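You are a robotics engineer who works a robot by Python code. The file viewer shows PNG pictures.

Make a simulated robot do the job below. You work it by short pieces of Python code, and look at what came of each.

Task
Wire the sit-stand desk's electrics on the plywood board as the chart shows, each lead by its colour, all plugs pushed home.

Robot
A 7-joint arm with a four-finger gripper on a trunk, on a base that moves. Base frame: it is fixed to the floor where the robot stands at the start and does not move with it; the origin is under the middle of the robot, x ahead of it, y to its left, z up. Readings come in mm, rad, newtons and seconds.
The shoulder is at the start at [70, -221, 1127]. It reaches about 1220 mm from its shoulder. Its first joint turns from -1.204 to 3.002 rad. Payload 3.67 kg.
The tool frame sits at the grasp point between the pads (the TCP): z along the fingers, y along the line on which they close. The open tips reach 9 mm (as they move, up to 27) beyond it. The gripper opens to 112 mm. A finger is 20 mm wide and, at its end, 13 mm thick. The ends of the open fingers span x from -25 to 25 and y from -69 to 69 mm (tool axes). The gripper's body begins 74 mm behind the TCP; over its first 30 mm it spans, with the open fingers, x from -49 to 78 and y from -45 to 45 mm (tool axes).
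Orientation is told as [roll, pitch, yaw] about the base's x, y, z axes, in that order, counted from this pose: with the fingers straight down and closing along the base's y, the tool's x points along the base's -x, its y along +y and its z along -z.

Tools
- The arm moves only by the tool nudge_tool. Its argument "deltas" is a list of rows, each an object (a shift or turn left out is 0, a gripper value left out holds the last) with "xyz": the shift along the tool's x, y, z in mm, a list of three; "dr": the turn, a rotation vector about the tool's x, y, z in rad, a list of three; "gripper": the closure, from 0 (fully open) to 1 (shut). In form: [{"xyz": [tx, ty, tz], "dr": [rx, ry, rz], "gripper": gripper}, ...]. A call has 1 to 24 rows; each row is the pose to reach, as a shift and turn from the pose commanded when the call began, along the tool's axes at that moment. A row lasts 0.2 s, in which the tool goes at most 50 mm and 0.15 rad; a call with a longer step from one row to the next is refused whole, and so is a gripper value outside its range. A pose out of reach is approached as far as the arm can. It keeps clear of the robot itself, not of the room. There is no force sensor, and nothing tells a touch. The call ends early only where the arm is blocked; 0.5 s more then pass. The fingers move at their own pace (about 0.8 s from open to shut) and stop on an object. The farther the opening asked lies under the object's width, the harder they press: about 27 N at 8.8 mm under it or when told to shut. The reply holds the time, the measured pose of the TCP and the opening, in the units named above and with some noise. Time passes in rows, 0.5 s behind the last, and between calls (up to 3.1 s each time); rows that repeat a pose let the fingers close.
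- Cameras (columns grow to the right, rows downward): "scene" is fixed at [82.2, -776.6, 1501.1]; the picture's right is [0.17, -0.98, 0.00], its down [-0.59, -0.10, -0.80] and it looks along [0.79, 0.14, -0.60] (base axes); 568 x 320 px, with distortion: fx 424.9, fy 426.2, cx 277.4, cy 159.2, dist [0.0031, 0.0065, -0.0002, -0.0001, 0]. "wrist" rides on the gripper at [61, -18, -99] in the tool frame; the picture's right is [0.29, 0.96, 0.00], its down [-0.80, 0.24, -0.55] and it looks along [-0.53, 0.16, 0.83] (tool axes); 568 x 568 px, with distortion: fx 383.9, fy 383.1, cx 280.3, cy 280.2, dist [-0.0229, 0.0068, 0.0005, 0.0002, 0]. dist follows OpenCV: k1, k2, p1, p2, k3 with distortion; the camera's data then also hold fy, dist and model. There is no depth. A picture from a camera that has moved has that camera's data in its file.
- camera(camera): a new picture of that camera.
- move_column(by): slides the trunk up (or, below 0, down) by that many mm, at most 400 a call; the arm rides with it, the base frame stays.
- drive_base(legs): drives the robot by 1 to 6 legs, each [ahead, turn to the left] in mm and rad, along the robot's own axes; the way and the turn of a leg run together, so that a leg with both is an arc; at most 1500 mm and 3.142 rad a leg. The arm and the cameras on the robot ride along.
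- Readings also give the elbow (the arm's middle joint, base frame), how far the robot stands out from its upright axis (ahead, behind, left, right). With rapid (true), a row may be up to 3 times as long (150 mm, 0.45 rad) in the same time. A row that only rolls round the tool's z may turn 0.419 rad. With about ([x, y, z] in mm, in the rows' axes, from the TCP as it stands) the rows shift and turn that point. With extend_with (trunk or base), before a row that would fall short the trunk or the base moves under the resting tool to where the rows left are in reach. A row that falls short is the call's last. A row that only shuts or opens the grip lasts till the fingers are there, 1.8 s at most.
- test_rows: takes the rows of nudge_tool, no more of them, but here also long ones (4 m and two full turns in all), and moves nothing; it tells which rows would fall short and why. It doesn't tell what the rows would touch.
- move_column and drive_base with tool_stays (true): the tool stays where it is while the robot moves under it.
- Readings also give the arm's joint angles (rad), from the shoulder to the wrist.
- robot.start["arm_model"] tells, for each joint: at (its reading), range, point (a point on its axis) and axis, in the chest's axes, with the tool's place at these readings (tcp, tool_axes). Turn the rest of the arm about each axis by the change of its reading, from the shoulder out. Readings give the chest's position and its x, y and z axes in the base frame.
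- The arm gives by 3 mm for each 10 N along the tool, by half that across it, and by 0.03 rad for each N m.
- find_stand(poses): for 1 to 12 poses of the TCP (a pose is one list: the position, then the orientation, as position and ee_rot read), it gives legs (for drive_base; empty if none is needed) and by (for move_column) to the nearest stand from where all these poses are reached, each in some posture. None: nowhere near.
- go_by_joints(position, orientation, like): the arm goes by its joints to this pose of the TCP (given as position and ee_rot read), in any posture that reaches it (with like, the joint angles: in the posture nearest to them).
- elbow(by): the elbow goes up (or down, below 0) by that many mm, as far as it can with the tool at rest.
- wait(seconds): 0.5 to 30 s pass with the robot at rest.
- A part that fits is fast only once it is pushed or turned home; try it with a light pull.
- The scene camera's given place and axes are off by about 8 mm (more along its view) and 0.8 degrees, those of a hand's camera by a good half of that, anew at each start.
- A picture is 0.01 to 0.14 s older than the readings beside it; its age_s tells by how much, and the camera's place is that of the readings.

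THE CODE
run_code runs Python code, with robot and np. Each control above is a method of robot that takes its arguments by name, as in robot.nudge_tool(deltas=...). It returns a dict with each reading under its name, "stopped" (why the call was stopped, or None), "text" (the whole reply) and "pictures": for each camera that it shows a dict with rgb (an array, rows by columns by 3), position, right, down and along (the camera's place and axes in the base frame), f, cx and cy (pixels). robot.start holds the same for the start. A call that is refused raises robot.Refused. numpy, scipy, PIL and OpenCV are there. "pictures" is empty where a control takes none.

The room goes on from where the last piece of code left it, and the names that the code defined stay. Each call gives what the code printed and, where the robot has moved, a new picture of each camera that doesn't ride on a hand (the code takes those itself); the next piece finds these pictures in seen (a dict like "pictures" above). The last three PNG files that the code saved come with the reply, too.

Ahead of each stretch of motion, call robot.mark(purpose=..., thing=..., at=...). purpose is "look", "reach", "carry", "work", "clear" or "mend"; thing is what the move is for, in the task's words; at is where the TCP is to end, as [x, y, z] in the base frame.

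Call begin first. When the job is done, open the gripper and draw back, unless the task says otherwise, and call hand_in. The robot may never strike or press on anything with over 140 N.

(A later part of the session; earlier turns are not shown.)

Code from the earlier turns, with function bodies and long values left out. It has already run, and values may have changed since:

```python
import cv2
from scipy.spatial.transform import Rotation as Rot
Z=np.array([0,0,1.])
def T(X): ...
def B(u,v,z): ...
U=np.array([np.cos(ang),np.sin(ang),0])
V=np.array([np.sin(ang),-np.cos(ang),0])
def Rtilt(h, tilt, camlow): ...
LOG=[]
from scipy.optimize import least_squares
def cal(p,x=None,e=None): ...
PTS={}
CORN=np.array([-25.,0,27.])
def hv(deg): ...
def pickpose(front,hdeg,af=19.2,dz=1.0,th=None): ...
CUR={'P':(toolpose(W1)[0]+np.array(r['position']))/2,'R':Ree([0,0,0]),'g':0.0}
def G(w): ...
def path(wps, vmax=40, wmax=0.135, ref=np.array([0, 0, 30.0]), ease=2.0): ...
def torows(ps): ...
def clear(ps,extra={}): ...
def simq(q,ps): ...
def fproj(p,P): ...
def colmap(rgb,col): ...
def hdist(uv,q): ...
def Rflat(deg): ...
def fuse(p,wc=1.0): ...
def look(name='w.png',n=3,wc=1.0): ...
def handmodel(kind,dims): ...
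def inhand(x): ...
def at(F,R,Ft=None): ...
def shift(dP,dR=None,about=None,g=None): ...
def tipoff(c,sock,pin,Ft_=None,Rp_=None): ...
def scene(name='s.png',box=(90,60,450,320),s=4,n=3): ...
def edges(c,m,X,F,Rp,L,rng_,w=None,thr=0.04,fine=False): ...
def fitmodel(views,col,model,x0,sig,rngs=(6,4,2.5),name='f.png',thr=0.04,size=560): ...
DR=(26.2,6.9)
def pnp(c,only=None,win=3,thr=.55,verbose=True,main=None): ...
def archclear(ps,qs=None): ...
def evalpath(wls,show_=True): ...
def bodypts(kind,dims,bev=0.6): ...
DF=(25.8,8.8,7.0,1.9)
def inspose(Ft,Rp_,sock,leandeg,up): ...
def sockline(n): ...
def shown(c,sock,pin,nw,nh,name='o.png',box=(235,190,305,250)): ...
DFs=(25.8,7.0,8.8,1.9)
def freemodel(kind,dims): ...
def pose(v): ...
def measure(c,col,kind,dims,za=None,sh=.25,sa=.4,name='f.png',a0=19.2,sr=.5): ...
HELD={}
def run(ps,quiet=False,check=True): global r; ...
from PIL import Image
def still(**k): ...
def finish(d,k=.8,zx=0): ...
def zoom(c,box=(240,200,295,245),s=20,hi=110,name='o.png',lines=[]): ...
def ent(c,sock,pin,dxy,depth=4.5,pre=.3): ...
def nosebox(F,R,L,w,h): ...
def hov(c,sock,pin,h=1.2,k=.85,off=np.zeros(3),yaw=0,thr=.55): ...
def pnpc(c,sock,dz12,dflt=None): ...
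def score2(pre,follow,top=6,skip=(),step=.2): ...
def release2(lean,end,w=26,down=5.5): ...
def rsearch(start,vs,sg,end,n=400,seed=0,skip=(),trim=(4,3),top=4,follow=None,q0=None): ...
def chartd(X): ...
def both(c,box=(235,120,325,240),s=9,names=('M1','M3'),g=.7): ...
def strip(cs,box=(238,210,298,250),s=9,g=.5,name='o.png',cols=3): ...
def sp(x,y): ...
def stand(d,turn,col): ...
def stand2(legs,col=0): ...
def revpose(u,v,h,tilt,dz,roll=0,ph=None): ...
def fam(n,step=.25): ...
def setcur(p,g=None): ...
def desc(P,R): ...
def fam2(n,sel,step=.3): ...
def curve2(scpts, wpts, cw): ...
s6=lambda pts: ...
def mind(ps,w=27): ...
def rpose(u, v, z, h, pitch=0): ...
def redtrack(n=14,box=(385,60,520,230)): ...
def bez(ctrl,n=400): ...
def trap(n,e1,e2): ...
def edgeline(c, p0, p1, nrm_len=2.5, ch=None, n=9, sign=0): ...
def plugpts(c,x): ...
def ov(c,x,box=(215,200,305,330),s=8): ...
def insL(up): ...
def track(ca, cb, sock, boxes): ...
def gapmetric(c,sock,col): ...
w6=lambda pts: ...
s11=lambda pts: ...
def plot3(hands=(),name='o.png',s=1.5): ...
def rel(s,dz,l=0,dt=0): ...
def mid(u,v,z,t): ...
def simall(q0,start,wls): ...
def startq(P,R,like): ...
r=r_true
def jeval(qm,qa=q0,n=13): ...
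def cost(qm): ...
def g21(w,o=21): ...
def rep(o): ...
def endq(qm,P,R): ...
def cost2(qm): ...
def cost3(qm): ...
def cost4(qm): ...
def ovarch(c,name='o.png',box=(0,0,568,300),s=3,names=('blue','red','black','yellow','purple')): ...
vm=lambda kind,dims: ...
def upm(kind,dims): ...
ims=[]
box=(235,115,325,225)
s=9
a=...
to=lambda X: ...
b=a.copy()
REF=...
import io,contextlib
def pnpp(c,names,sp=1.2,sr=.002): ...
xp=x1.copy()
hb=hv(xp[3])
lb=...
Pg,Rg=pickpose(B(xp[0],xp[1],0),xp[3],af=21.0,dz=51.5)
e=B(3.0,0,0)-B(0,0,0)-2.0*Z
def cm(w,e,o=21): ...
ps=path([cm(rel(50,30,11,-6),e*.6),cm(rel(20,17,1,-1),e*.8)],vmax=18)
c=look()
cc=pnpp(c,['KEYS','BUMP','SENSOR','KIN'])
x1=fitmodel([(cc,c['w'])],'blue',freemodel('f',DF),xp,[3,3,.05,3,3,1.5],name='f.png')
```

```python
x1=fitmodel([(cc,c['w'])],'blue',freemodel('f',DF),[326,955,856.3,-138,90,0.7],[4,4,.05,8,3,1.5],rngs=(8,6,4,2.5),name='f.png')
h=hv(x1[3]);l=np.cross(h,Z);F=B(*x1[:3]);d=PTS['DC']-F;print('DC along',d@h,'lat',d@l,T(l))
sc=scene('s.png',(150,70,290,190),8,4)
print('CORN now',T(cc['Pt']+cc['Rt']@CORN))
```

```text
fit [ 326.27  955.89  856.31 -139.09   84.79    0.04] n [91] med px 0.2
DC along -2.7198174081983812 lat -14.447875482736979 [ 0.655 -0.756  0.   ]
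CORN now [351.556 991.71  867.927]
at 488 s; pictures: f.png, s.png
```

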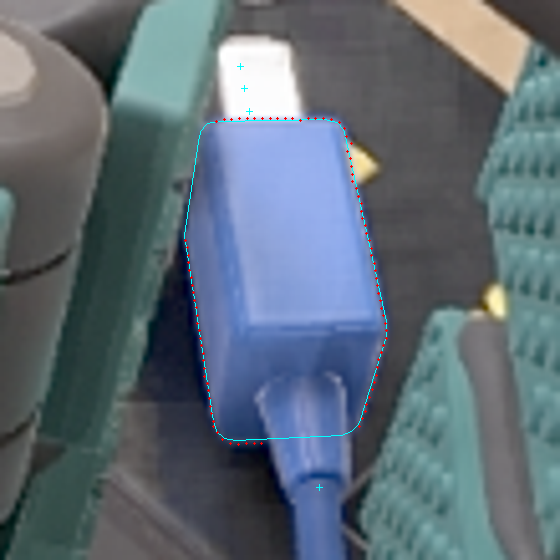

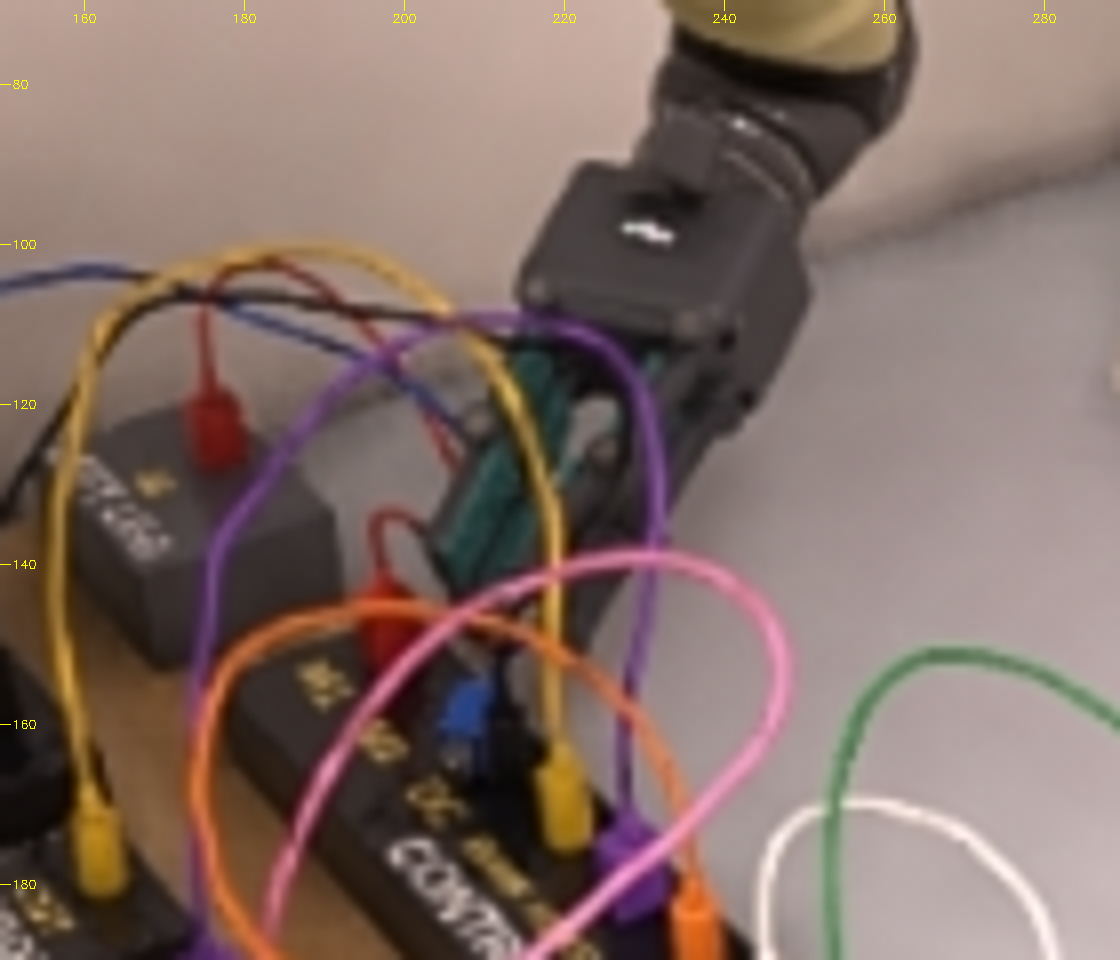

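```python
def target(hd,al=2.7,lat=14.3,af=20.8):
    h=hv(hd);l=np.cross(h,Z);Ft_=PTS['DC']+al*h+lat*l
    return pickpose(Ft_,hd,af=af,dz=51.3),h,-l,Ft_
gB,hb,lb,Ftg=target(-128)
print(T(Ftg),T(gB[0]+gB[1]@CORN))
def inplug(x,gB):
    F=B(*x[:3]);R=Rflat(x[3])@Rot.from_euler('xy',x[4:6],degrees=True).as_matrix();P=F+bodypts('f',DF)@R.T-(gB[0]+gB[1]@CORN)
    a=P@hb;l=P@lb;m=a<8
    return 'rear a %.1f  lat range of the rear part %.1f %.1f'%(a.min(),l[m].min(),l[m].max())
print(inplug(x1,gB))
e=cc['Pt']-CUR['P'];print(T(e))
ps=path([cm(rel(14,10,-2.5),e,24),cm(rel(8,4,-3.3),e,24)],vmax=10);clear([(p+e,R,g) for p,R,g in ps])
run(ps)
still();c=look();c175=c
cc=pnpp(c,['KEYS','CLAMP','SENSOR','KIN'])
x2=fitmodel([(cc,c['w'])],'blue',freemodel('f',DF),x1,[4,4,.05,8,3,1.5],rngs=(8,6,4,2.5),name='f.png')
print(inplug(x2,(cc['Pt'],cc['Rt'])),'CORN now',T(cc['Pt']+cc['Rt']@CORN))
```

```text
[328.475 957.66  847.494] [341.28  974.051 851.3  ]
rear a -2.9  lat range of the rear part -11.4 3.5
[-0.475  1.32  -2.187]
rows 4 clear {'ctl': (8.2, 3), 'pBUMP': (36.6, 3), 'pDC': (6.9, 3), 'pM1': (9.4, 3)}
t 489.5 n 4 uvz [359.7 990.2 890.3] err [ 0.4  0.4 -0.2] [-2. -4. -2.] w 23.4 q [ 1.66 -0.24  0.3   1.09 -0.21 -1.81  0.17] elb [ 246.  958. 1339.] 
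still 5 5.7
pnpp vs readings [-0.09 -0.24 -0.46] [-0.4 -1.1  4.1] vs cmd [ 0.7  -0.02 -0.4 ] {'KEYS': (117, 0.5), 'CLAMP': (99, 0.48), 'SENSOR': (73, 0.32), 'KIN': (77, 0.22)}
fit [ 327.02  955.59  856.31 -138.59   84.98    0.97] n [99] med px 0.14
rear a 4.6  lat range of the rear part -7.1 7.8 CORN now [349.778 977.065 857.12 ]
at 490 s; pictures: scene, w.png, f.png
```

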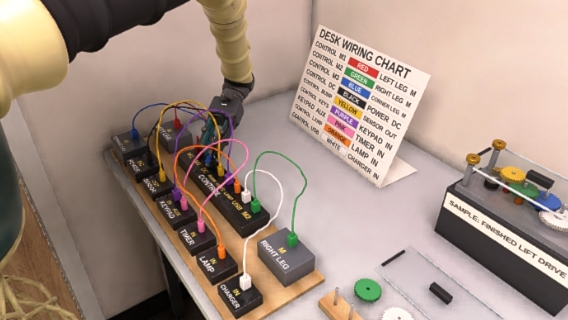

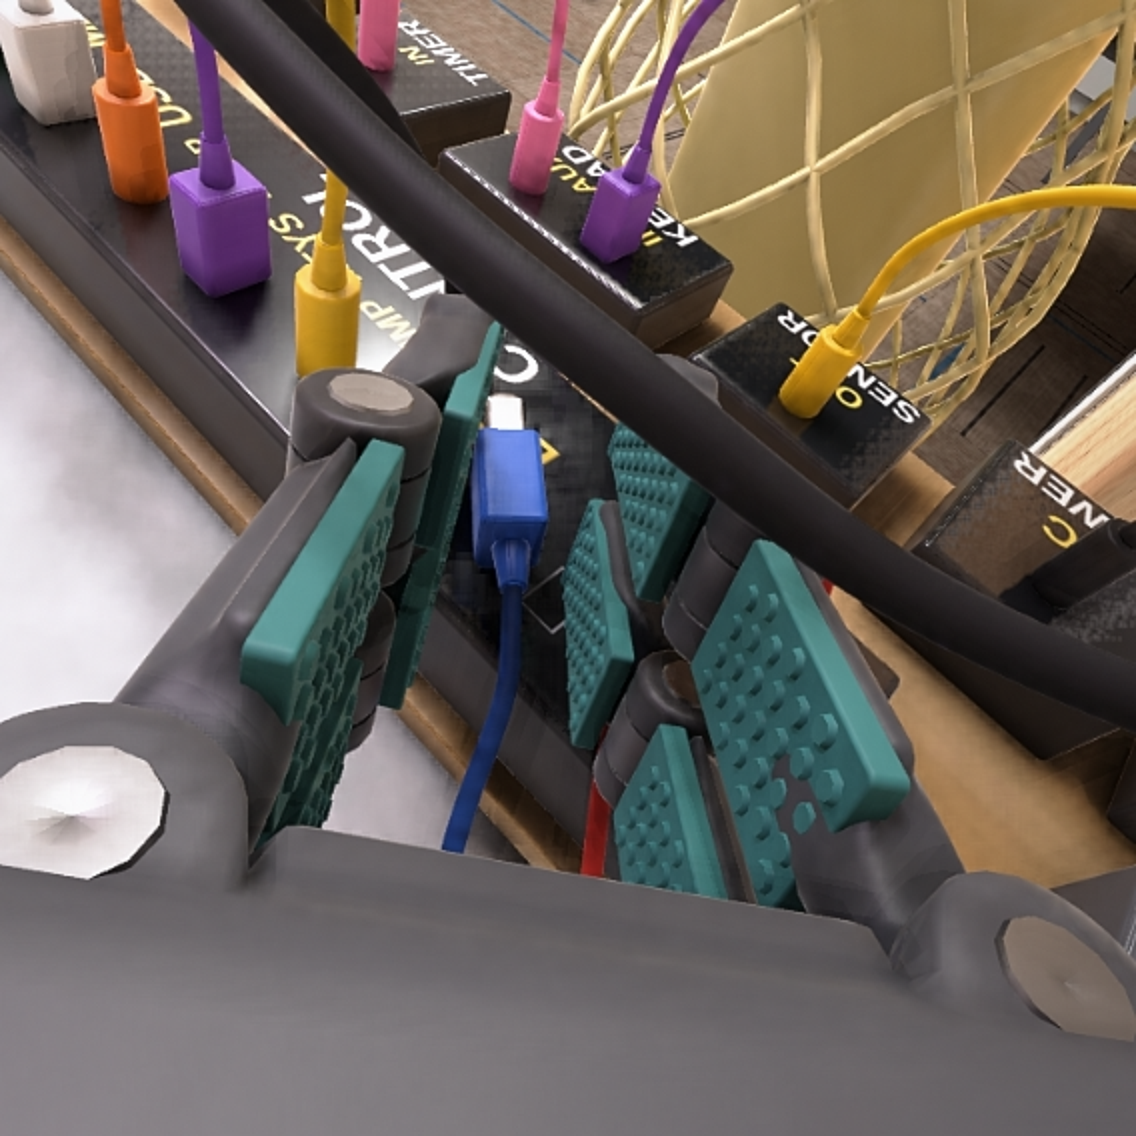

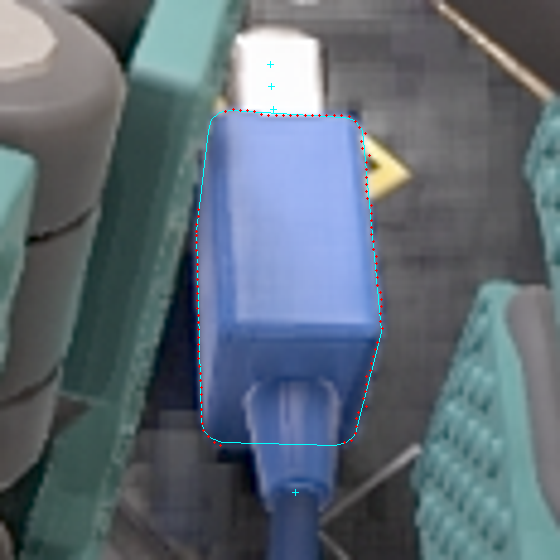

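```python
gB,hb,lb,Ftg=target(-131,al=4.6,lat=14.6,af=20.9);gB=(gB[0]-.5*Z,gB[1]);print(T(gB[0]+gB[1]@CORN),inplug(x2,gB))
e=cc['Pt']-CUR['P']
ps=path([cm(rel(1.2,.8,-1.8),e,24)],vmax=8);clear([(p+e,R,g) for p,R,g in ps])
run(ps)
still();c=look();c176=c
cc=pnpp(c,['KEYS','CLAMP','SENSOR','KIN'])
x2=fitmodel([(cc,c['w'])],'blue',freemodel('f',DF),x2,[4,4,.05,8,3,1.5],rngs=(8,6,4,2.5),name='f.png')
print(inplug(x2,(cc['Pt'],cc['Rt'])),'CORN now',T(cc['Pt']+cc['Rt']@CORN))
```

```text
[340.581 971.315 850.8  ] rear a -5.5  lat range of the rear part -10.8 4.3
rows 3 clear {'board': (39.6, 2), 'ctl': (4.5, 2), 'pBUMP': (29.6, 2), 'pDC': (0.7, 2), 'pM1': (1.5, 2)}
t 490.5 n 3 uvz [353.1 983.9 884.6] err [ 0.4  0.6 -0.4] [ 1. -1. -2.] w 23.4 q [ 1.66 -0.25  0.29  1.11 -0.24 -1.8   0.14] elb [ 251.  957. 1338.] 
still 1 7.9
pnpp vs readings [ 1.2   0.23 -0.17] [ 0.3 -0.9  5. ] vs cmd [ 1.56  0.58 -0.7 ] {'KEYS': (119, 0.49), 'CLAMP': (94, 0.51), 'SENSOR': (32, 0.3), 'KIN': (41, 0.23)}
fit [ 327.41  955.22  856.31 -137.47   81.2     1.75] n [94] med px 0.27
rear a -3.4  lat range of the rear part -9.3 6.6 CORN now [343.431 971.636 851.351]
at 491 s; pictures: scene, w.png, f.png
```

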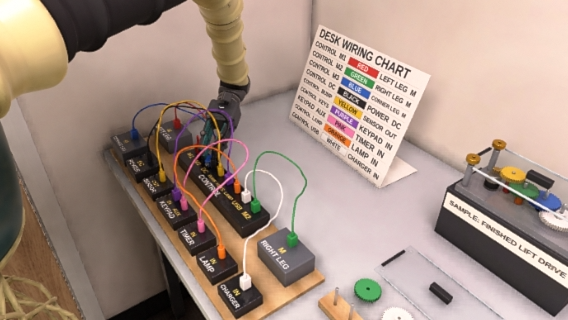

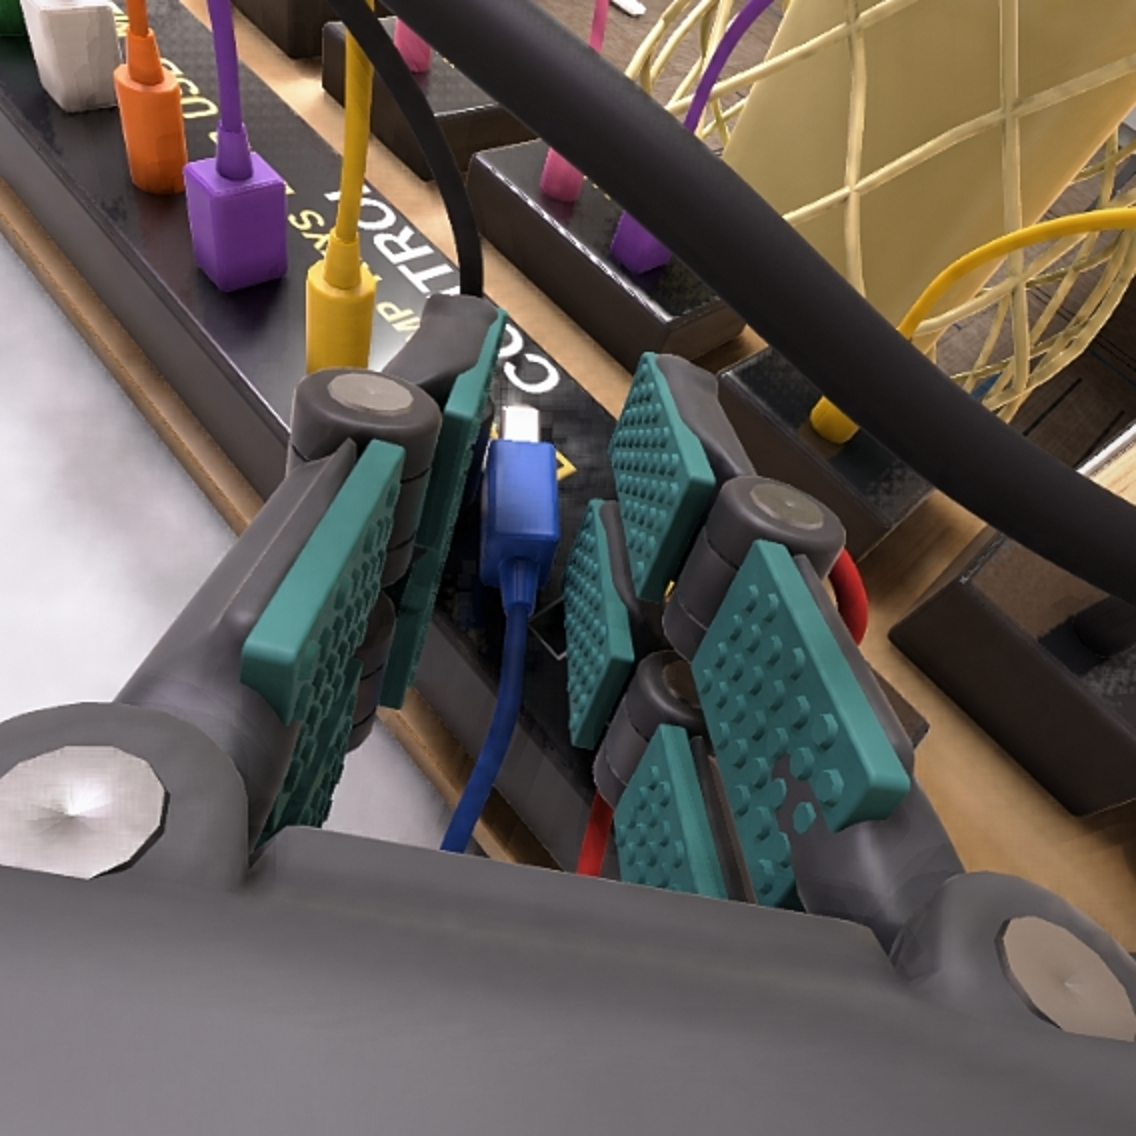

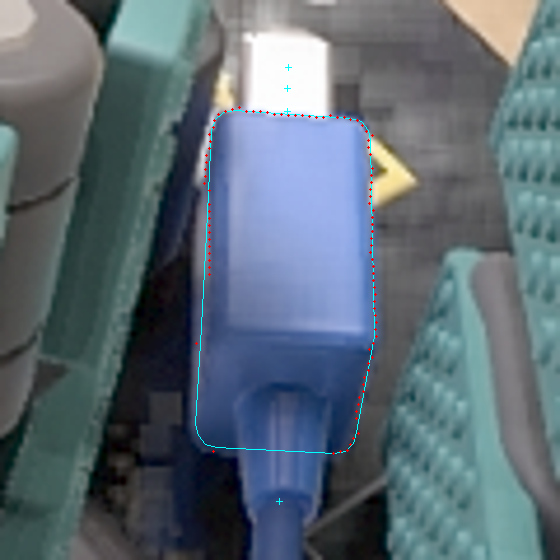

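```python
d=B(-2.7,-0.4,0)-B(0,0,0)-.5*Z
run([shift(d*.7,g=G(20.5)),shift(d,g=G(17)),shift(d,g=1.0)])
still();c=look();c177=c
cc=pnpp(c,['KEYS','CLAMP','KIN'])
HELD.update(kind='f',dims=DFs,nose=(11.4,3.9,5.9))
xh=measure(cc,'blue','f',DFs,za=856.3,a0=21,sh=.5,sa=1.0,sr=1.0)
print('CORN now',T(cc['Pt']+cc['Rt']@CORN))
```

```text
t 492.0 n 3 uvz [349.9 983.8 883.2] err [-0.1  0.9 -1.3] [ 2. -0. -2.] w 14.1 q [ 1.66 -0.25  0.29  1.12 -0.24 -1.79  0.14] elb [ 252.  954. 1341.] 
still 5 3.4
pnpp vs readings [1.31 0.   0.2 ] [ 0.5 -1.1  4.6] vs cmd [ 1.16  0.62 -0.26] {'KEYS': (119, 0.5), 'CLAMP': (99, 0.51), 'KIN': (78, 0.18)}
prior h,a 4.9 20.75
fit [22.86  5.27  0.4  21.2   1.55  0.18] n [64] med px 0.24
CORN now [340.356 971.207 851.307]
at 492 s; pictures: scene, w.png, f.png
```

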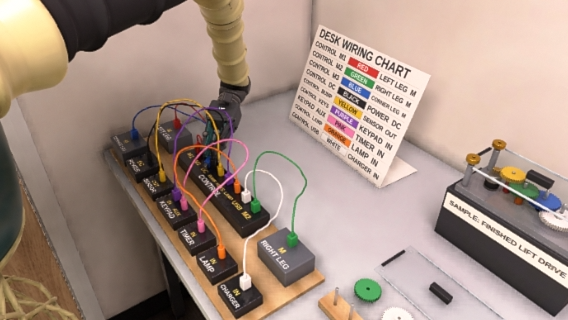

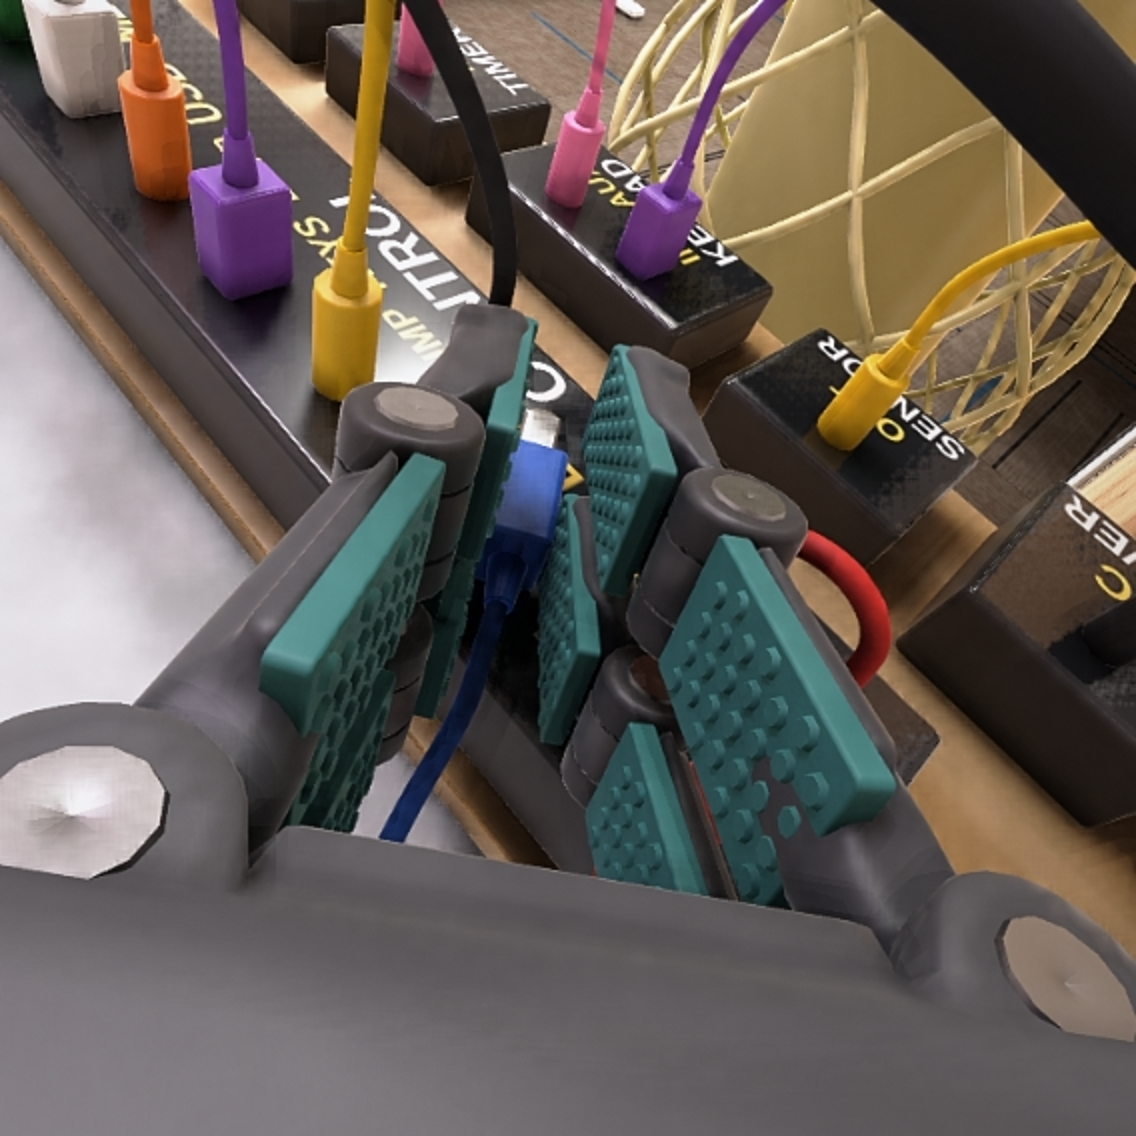

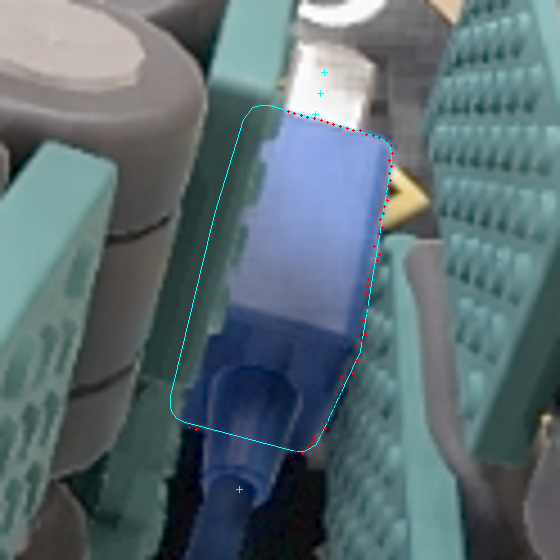

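```python
ws=[(round(l[3]['time_s']),l[3]['gripper_width']) for l in LOG if l[2]>0.99]
out=[];last=-99
for t,w in ws:
    if t-last>7: out.append([t])
    out[-1].append(w);last=t
for o in out:print(o)
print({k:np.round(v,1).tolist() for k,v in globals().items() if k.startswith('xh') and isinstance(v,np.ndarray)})
```

```text
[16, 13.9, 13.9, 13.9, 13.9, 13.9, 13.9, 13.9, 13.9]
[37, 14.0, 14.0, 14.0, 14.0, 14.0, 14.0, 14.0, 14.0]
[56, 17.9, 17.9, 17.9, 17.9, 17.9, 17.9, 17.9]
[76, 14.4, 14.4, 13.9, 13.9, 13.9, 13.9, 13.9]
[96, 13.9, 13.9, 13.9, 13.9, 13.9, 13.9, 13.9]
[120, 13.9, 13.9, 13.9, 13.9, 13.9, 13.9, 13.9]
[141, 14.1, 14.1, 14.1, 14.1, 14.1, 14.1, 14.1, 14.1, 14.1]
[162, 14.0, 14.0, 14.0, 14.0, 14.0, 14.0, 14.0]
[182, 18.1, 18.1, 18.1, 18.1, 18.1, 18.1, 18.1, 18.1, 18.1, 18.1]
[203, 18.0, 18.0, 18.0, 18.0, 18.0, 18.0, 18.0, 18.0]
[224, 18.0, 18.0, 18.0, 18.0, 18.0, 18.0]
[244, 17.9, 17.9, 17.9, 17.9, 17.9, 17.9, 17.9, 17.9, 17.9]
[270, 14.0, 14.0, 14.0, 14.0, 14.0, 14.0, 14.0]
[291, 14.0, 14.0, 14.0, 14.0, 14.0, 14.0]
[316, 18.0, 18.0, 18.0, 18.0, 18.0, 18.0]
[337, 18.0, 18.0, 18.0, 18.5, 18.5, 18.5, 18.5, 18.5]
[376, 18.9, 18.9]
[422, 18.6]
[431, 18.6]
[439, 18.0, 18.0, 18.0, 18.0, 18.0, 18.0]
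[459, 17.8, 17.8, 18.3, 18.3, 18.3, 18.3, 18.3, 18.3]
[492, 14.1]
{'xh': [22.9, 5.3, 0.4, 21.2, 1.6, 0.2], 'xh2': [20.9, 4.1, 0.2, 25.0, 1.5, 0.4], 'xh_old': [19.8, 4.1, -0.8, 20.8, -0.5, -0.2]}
at 492 s; pictures: none, as the robot has not moved
```

```python
Ft,Rp=inhand(xh);print(Ft,Rp.round(3))
iB=inspose(Ft,Rp,PTS['M3'],90.3,18.5);print(desc(*iB))
gB=(CUR['P'].copy(),CUR['R'].copy())
def relc(s,dz,l=0,dt=0,hd=-131):
    R=Rtilt(hv(hd),69+dt,False);C=gB[0]+gB[1]@CORN-s*hb+dz*Z+l*lb;return C-R@CORN,R
def ins(dv,dz,du=0):return (iB[0]+dv*V+dz*Z+du*U,iB[1])
w1=[relc(10,5,-.5),relc(30,17,3,-2),relc(68,38,20,-10,-131),pose([364,1062,910,-152,44]),pose([362,1082,915,152,28]),pose([359,1062,898,104,20])]
w2=[ins(45,12),ins(0,0)]
ps,qs=evalpath([w1+w2])
print([desc(p,R) for p,R,g in ps[::2]])
print(robot.test_rows(deltas=torows(ps[:24]))['text'][:300])
plot3([ps[i] for i in (7,11,15,20)],'o.png',1.2)
```

```text
[-11.888   0.395  46.448] [[ 0.361  0.013  0.932]
 [ 0.027 -1.     0.003]
 [ 0.932  0.024 -0.362]]
([359.0, 969.0, 870.0], 90, 21)
rows 28 clear {'ctl': (8.8, 0), 'pBUMP': (37.7, 0), 'pDC': (5.5, 0), 'pM1': (12.1, 0)}
arches {'yellow': (2, 27, 'body'), 'purple': (-13, 27, 'body'), 'black': (-17, 26, 'fingers'), 'blue': (4, 0, 'fingers'), 'red': (-20, 0, 'fingers')}
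margins [0.79 0.13 1.78 0.63 1.4  0.19 0.99] j6min 0.49 dq 0.26 err 0.000 elbow u -10.0 257.0 zmin 1339.0 end [ 1.82  0.29  0.77  1.71 -0.88 -0.88 -1.95]
[([333.0, 963.0, 862.0], -131, 69), ([356.0, 1020.0, 892.0], -131, 59), ([362.0, 1051.0, 906.0], -144, 50), ([364.0, 1065.0, 911.0], -157, 43), ([364.0, 1074.0, 913.0], -172, 38), ([363.0, 1080.0, 914.0], 173, 34), ([362.0, 1082.0, 915.0], 159, 30), ([362.0, 1080.0, 914.0], 143, 27), ([361.0, 1075.0, 909.0], 128, 24), ([360.0, 1067.0, 902.0], 113, 21), ([359.0, 1057.0, 896.0], 102, 14), ([360.0, 1044.0, 891.0], 97, 1), ([360.0, 1025.0, 885.0], 92, 15), ([359.0, 979.0, 872.0], 90, 21)]
every row is in reach
at 492 s; pictures: scene, o.png
```

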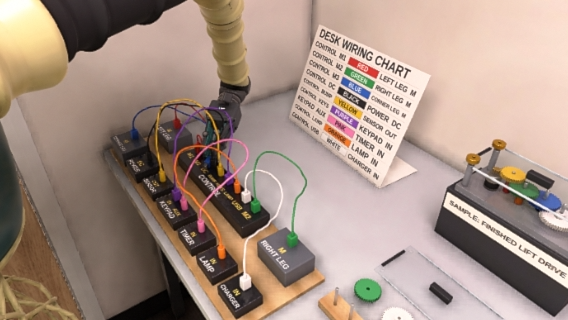

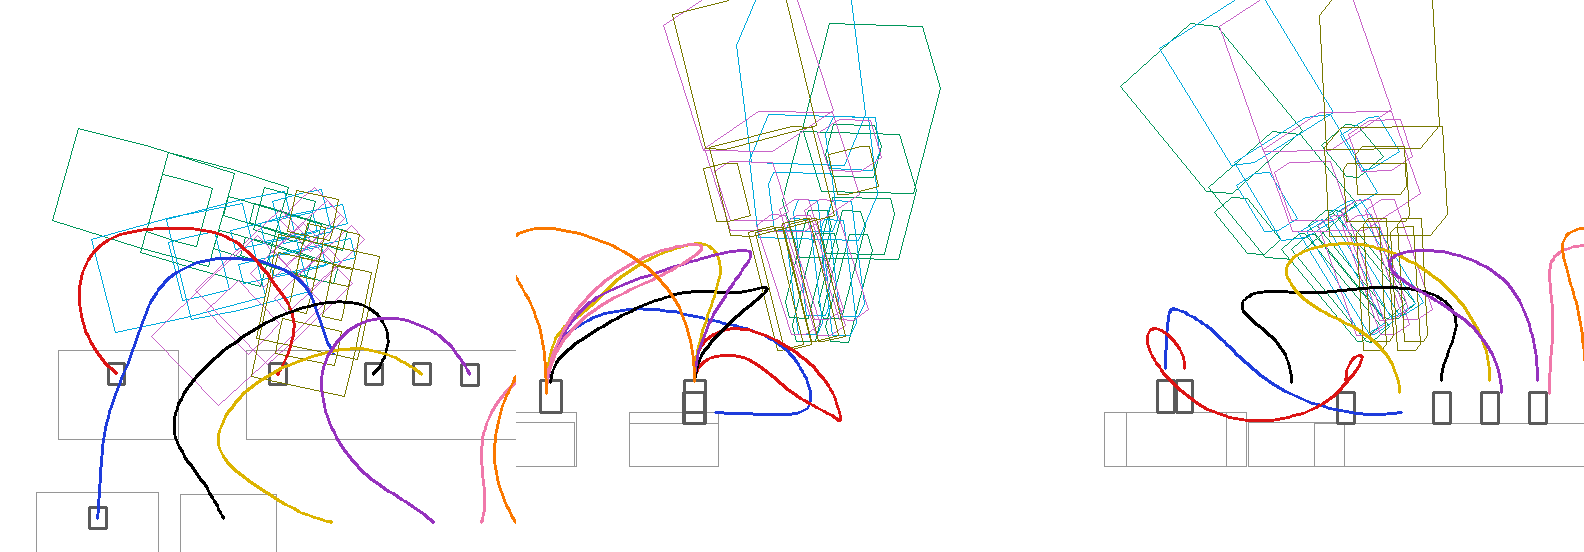

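```python
from scipy.spatial.transform import Slerp
a3=relc(68,38,20,-10,-131)
sl=Slerp([0,1],Rot.from_matrix([a3[1],iB[1]]));print(np.degrees(Rot.from_matrix(a3[1].T@iB[1]).magnitude()))
def mid(u,v,z,t):return at(B(u,v,z),sl(t).as_matrix(),Ft)
w1=[relc(10,5,-.5),relc(30,17,3,-2),a3,mid(364,1062,910,.17),mid(362,1078,914,.5),mid(359,1056,898,.88)]
ps,qs=evalpath([w1+w2])
print([desc(p,R) for p,R,g in ps[::2]])
print(np.array([T(R[:,2]) for p,R,g in ps[::3]]).round(2).tolist())
print(qs[::3].round(2))
print(robot.test_rows(deltas=torows(ps[:24]))['text'][:300])
plot3([ps[i] for i in (7,11,15,20)],'o.png',1.2)
```

```text
149.8065377801766
rows 25 clear {'ctl': (8.7, 0), 'pBUMP': (37.6, 0), 'pDC': (5.4, 0), 'pM1': (11.9, 0)}
arches {'yellow': (2, 24, 'body'), 'purple': (-13, 24, 'body'), 'black': (-16, 23, 'fingers'), 'blue': (4, 0, 'fingers'), 'red': (-20, 0, 'fingers')}
margins [1.07 0.15 1.71 0.8  1.9  0.19 1.03] j6min 0.93 dq 0.12 err 0.000 elbow u -26.0 252.0 zmin 1339.0 end [ 1.78  0.33  0.83  1.71 -0.96 -0.93 -1.9 ]
[([333.0, 962.0, 862.0], -131, 69), ([356.0, 1019.0, 892.0], -131, 59), ([364.0, 1052.0, 907.0], -142, 55), ([367.0, 1067.0, 912.0], -155, 50), ([367.0, 1075.0, 914.0], -169, 45), ([365.0, 1079.0, 915.0], 175, 39), ([364.0, 1079.0, 917.0], 158, 33), ([364.0, 1076.0, 916.0], 142, 27), ([362.0, 1071.0, 913.0], 127, 22), ([361.0, 1063.0, 907.0], 113, 19), ([360.0, 1051.0, 898.0], 101, 19), ([359.0, 1007.0, 879.0], 90, 21), ([359.0, 969.0, 870.0], 90, 21)]
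[[-0.61, -0.7, -0.36], [-0.58, -0.61, -0.54], [-0.59, -0.49, -0.64], [-0.55, -0.38, -0.75], [-0.45, -0.3, -0.84], [-0.31, -0.26, -0.91], [-0.16, -0.28, -0.95], [-0.01, -0.34, -0.94], [0.03, -0.36, -0.93]]
[[ 1.66 -0.25  0.29  1.09 -0.24 -1.81  0.14]
 [ 1.74 -0.23  0.33  1.03 -0.32 -1.75 -0.01]
 [ 1.78 -0.2   0.4   1.06 -0.46 -1.67 -0.35]
 [ 1.84 -0.14  0.48  1.17 -0.59 -1.52 -0.66]
 [ 1.89 -0.04  0.56  1.3  -0.7  -1.36 -0.95]
 [ 1.9   0.07  0.65  1.42 -0.79 -1.22 -1.24]
 [ 1.87  0.2   0.74  1.5  -0.87 -1.12 -1.56]
 [ 1.8   0.31  0.83  1.58 -0.91 -1.04 -1.9 ]
 [ 1.78  0.33  0.83  1.71 -0.96 -0.93 -1.9 ]]
every row is in reach
at 492 s; pictures: scene, o.png
```

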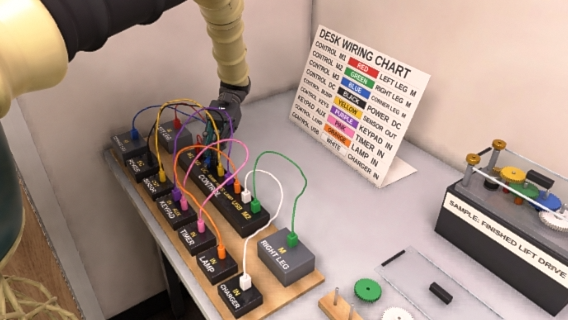

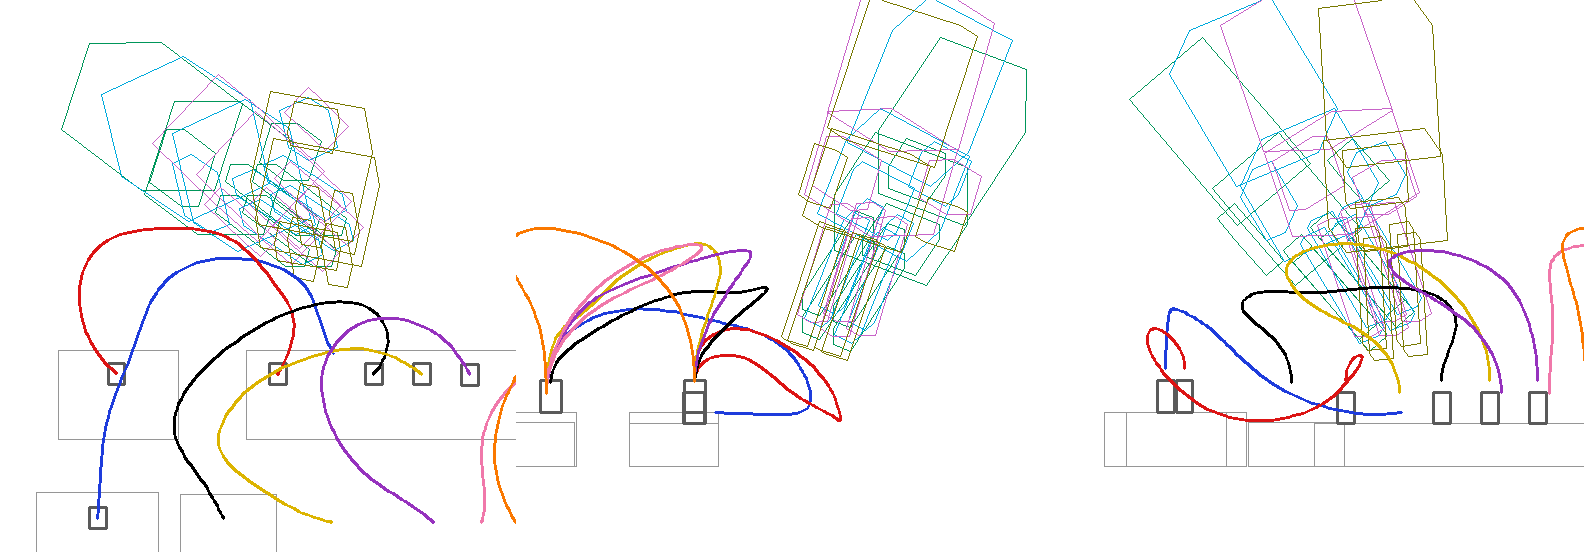

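```python
robot.mark(purpose='mend',thing='blue plug back to CONTROL M3',at=[float(x) for x in iB[0]])
w1=[relc(10,5,-.5),relc(30,17,3,-2),a3,mid(364,1062,910,.17),mid(362,1076,912,.52),mid(358,1052,894,.95)]
ps=path(w1,vmax=26,wmax=.14);print(len(ps));clear(ps);qs,E,em=simq(np.array(r['joint angles']),ps);archclear(ps[6:],qs[6:])
run(ps)
still();c=look();c178=c
sc=scene('s.png',(110,50,290,190),6,4)
```

```text
23
rows 23 clear {'ctl': (7.2, 0), 'pBUMP': (35.2, 0), 'pDC': (3.2, 0), 'pM1': (9.7, 0)}
arches {'black': (16, 0, 'fingers'), 'red': (32, 16, 'fingers')}
t 497.0 n 23 uvz [ 357.7 1079.7  933.4] err [-0.1  1.  -0.4] [-3. -4. -0.] w 14.1 q [ 1.81  0.3   0.83  1.54 -0.89 -1.07 -1.91] elb [ -10. 1023. 1422.] 
still 1 2.3
at 497 s; pictures: scene, w.png, s.png
```

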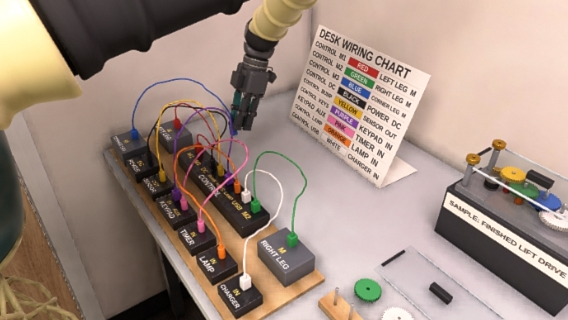

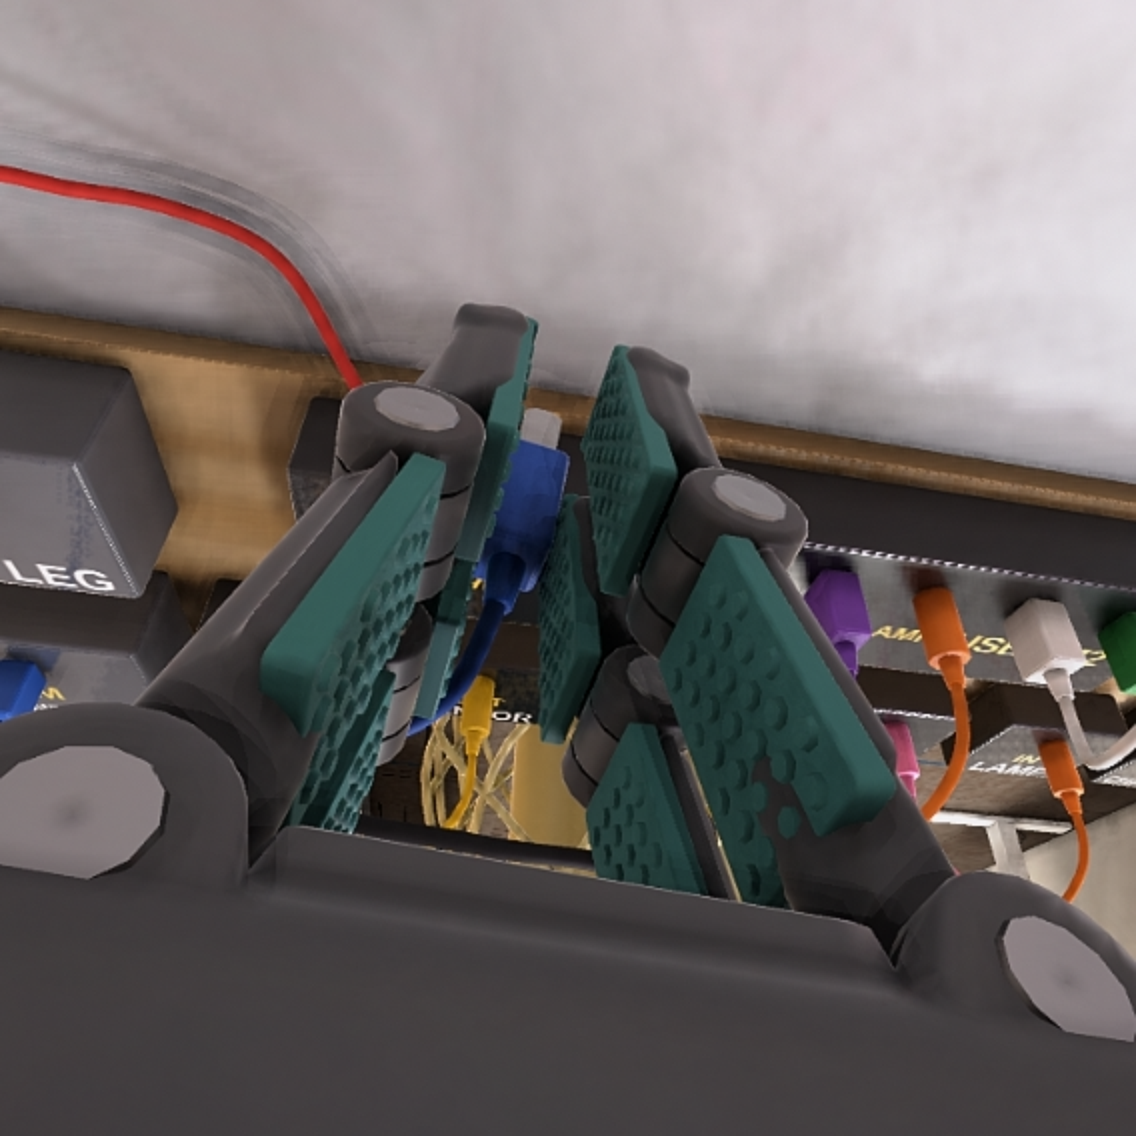

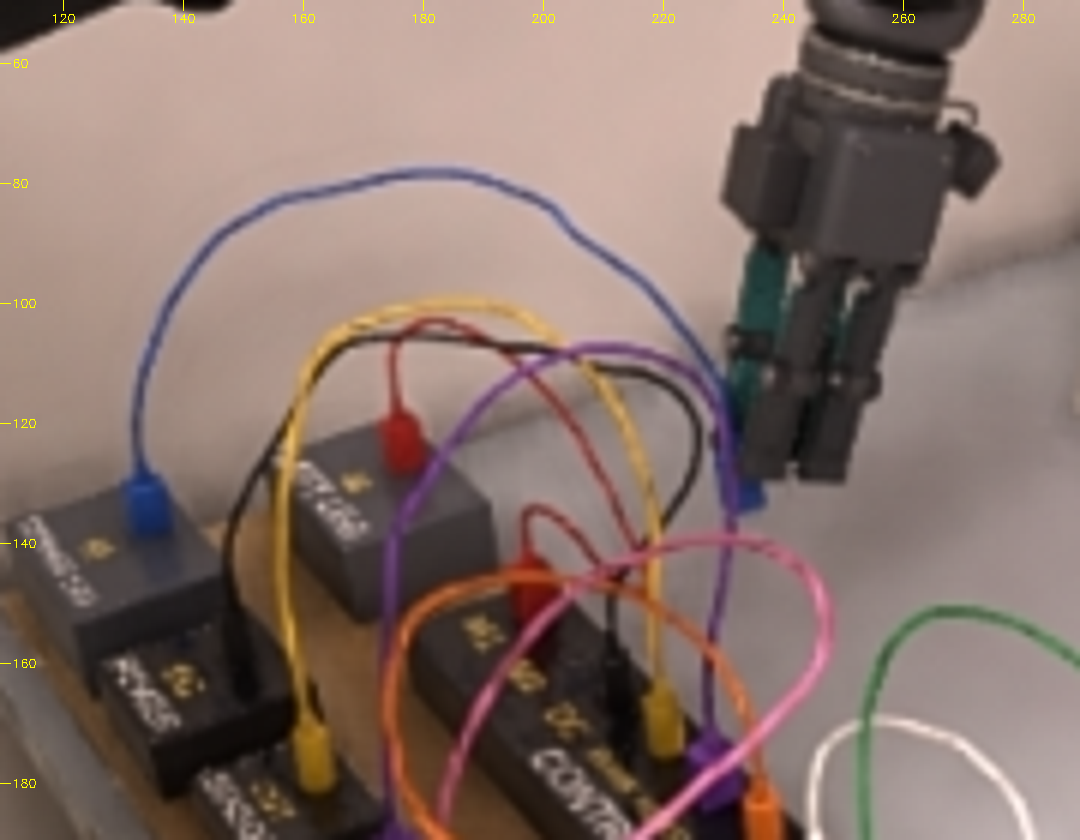

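```python
xh_old=xh.copy()
xh2=fitmodel([(c,c['w'])],'blue',handmodel('f',DFs),xh,[1,.4,.5,2,1.5,.5],rngs=(4,2.5),name='f.png')
def strip2(cs,box=(235,185,305,315),s=8,g=.65,name='o.png'):
    Image.fromarray(np.hstack([np.array(Image.fromarray((255*(c['rgb']/255.)**g).astype('uint8')).crop(box).resize(((box[2]-box[0])*s,(box[3]-box[1])*s),Image.BICUBIC)) for c in cs])).save(name)
strip2([c177,c178])
```

```text
fit [22.66  5.37  0.79 21.66  2.83  0.16] n [64] med px 0.17
at 497 s; pictures: f.png, o.png
```

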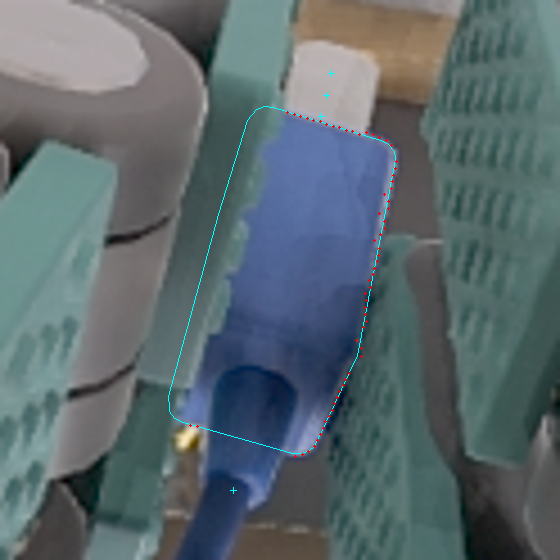

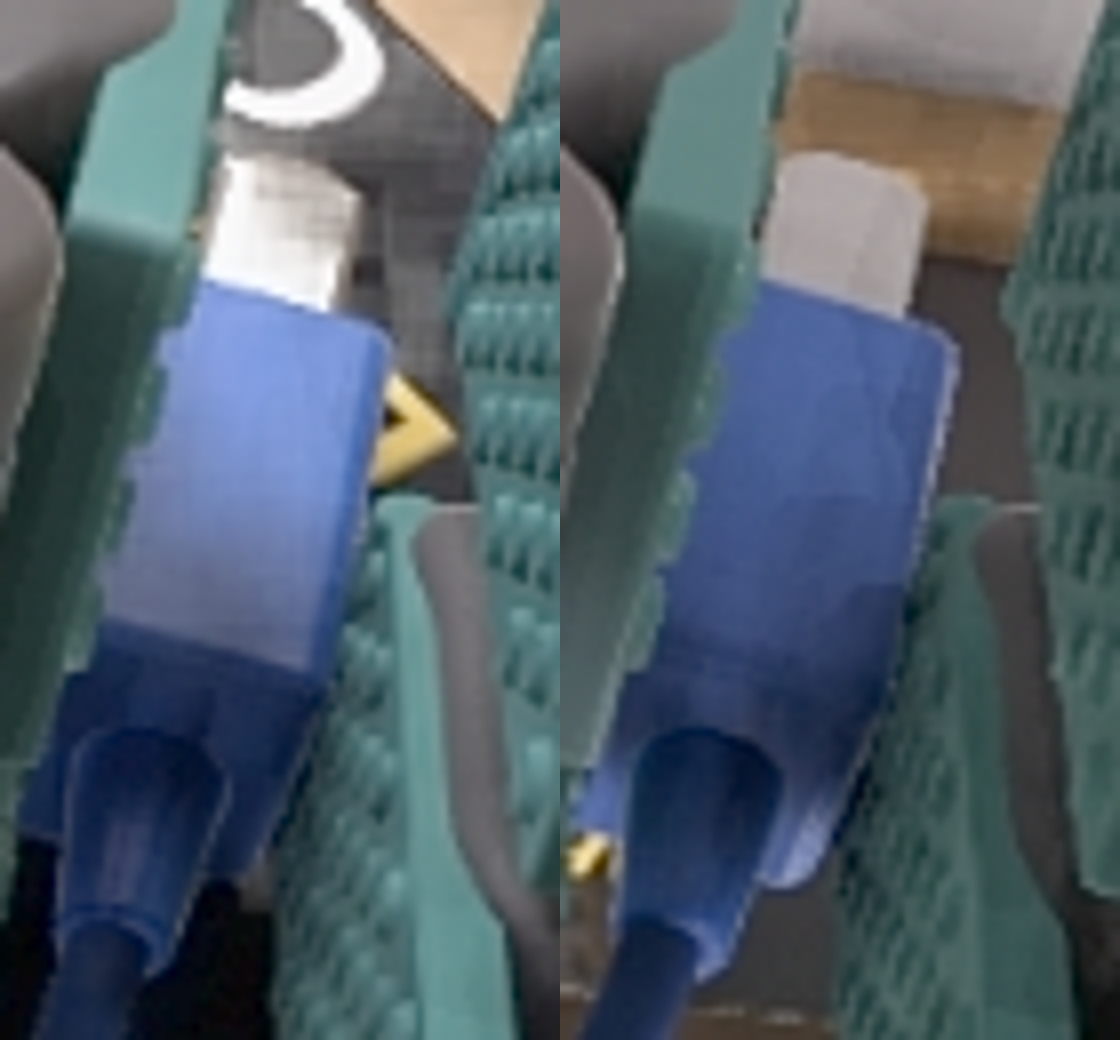

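```python
xh=xh2.copy();xh[4]=2.5;xh[2]=.7
Ft,Rp=inhand(xh);iB=inspose(Ft,Rp,PTS['M3'],90.3,19.0)
ps=path([ins(42,10),ins(0,0)],vmax=18);clear(ps);run(ps)
still();c=look();c179=c
sc=scene('s.png',(110,50,290,190),6,4)
c=pnp(c,main='M3',win=4.5,thr=.4,only=['M3']);X,ax=tipoff(c,'M3',11.4);shown(c,'M3',11.4,3.9,5.9,box=(235,170,305,240))
```

```text
rows 7 clear {'ctl': (31.0, 6), 'pDC': (13.6, 6), 'pM1': (14.3, 6)}
t 498.8 n 7 uvz [357.3 998.8 905. ] err [-0.7  2.2 -0.1] [ 1.  1. -2.] w 14.1 q [ 1.78  0.34  0.84  1.71 -0.95 -0.93 -1.92] elb [ -25. 1027. 1408.] 
still 4 7.9
pnp shift [-0.39  0.85 -1.09] [-0.3 -0.1  0. ] {'M3': [0.0, -0.0]}
tip [-0.38  2.24  6.46] axis [ 0.  0. -1.]
at 499 s; pictures: scene, w.png, s.png, o.png
```

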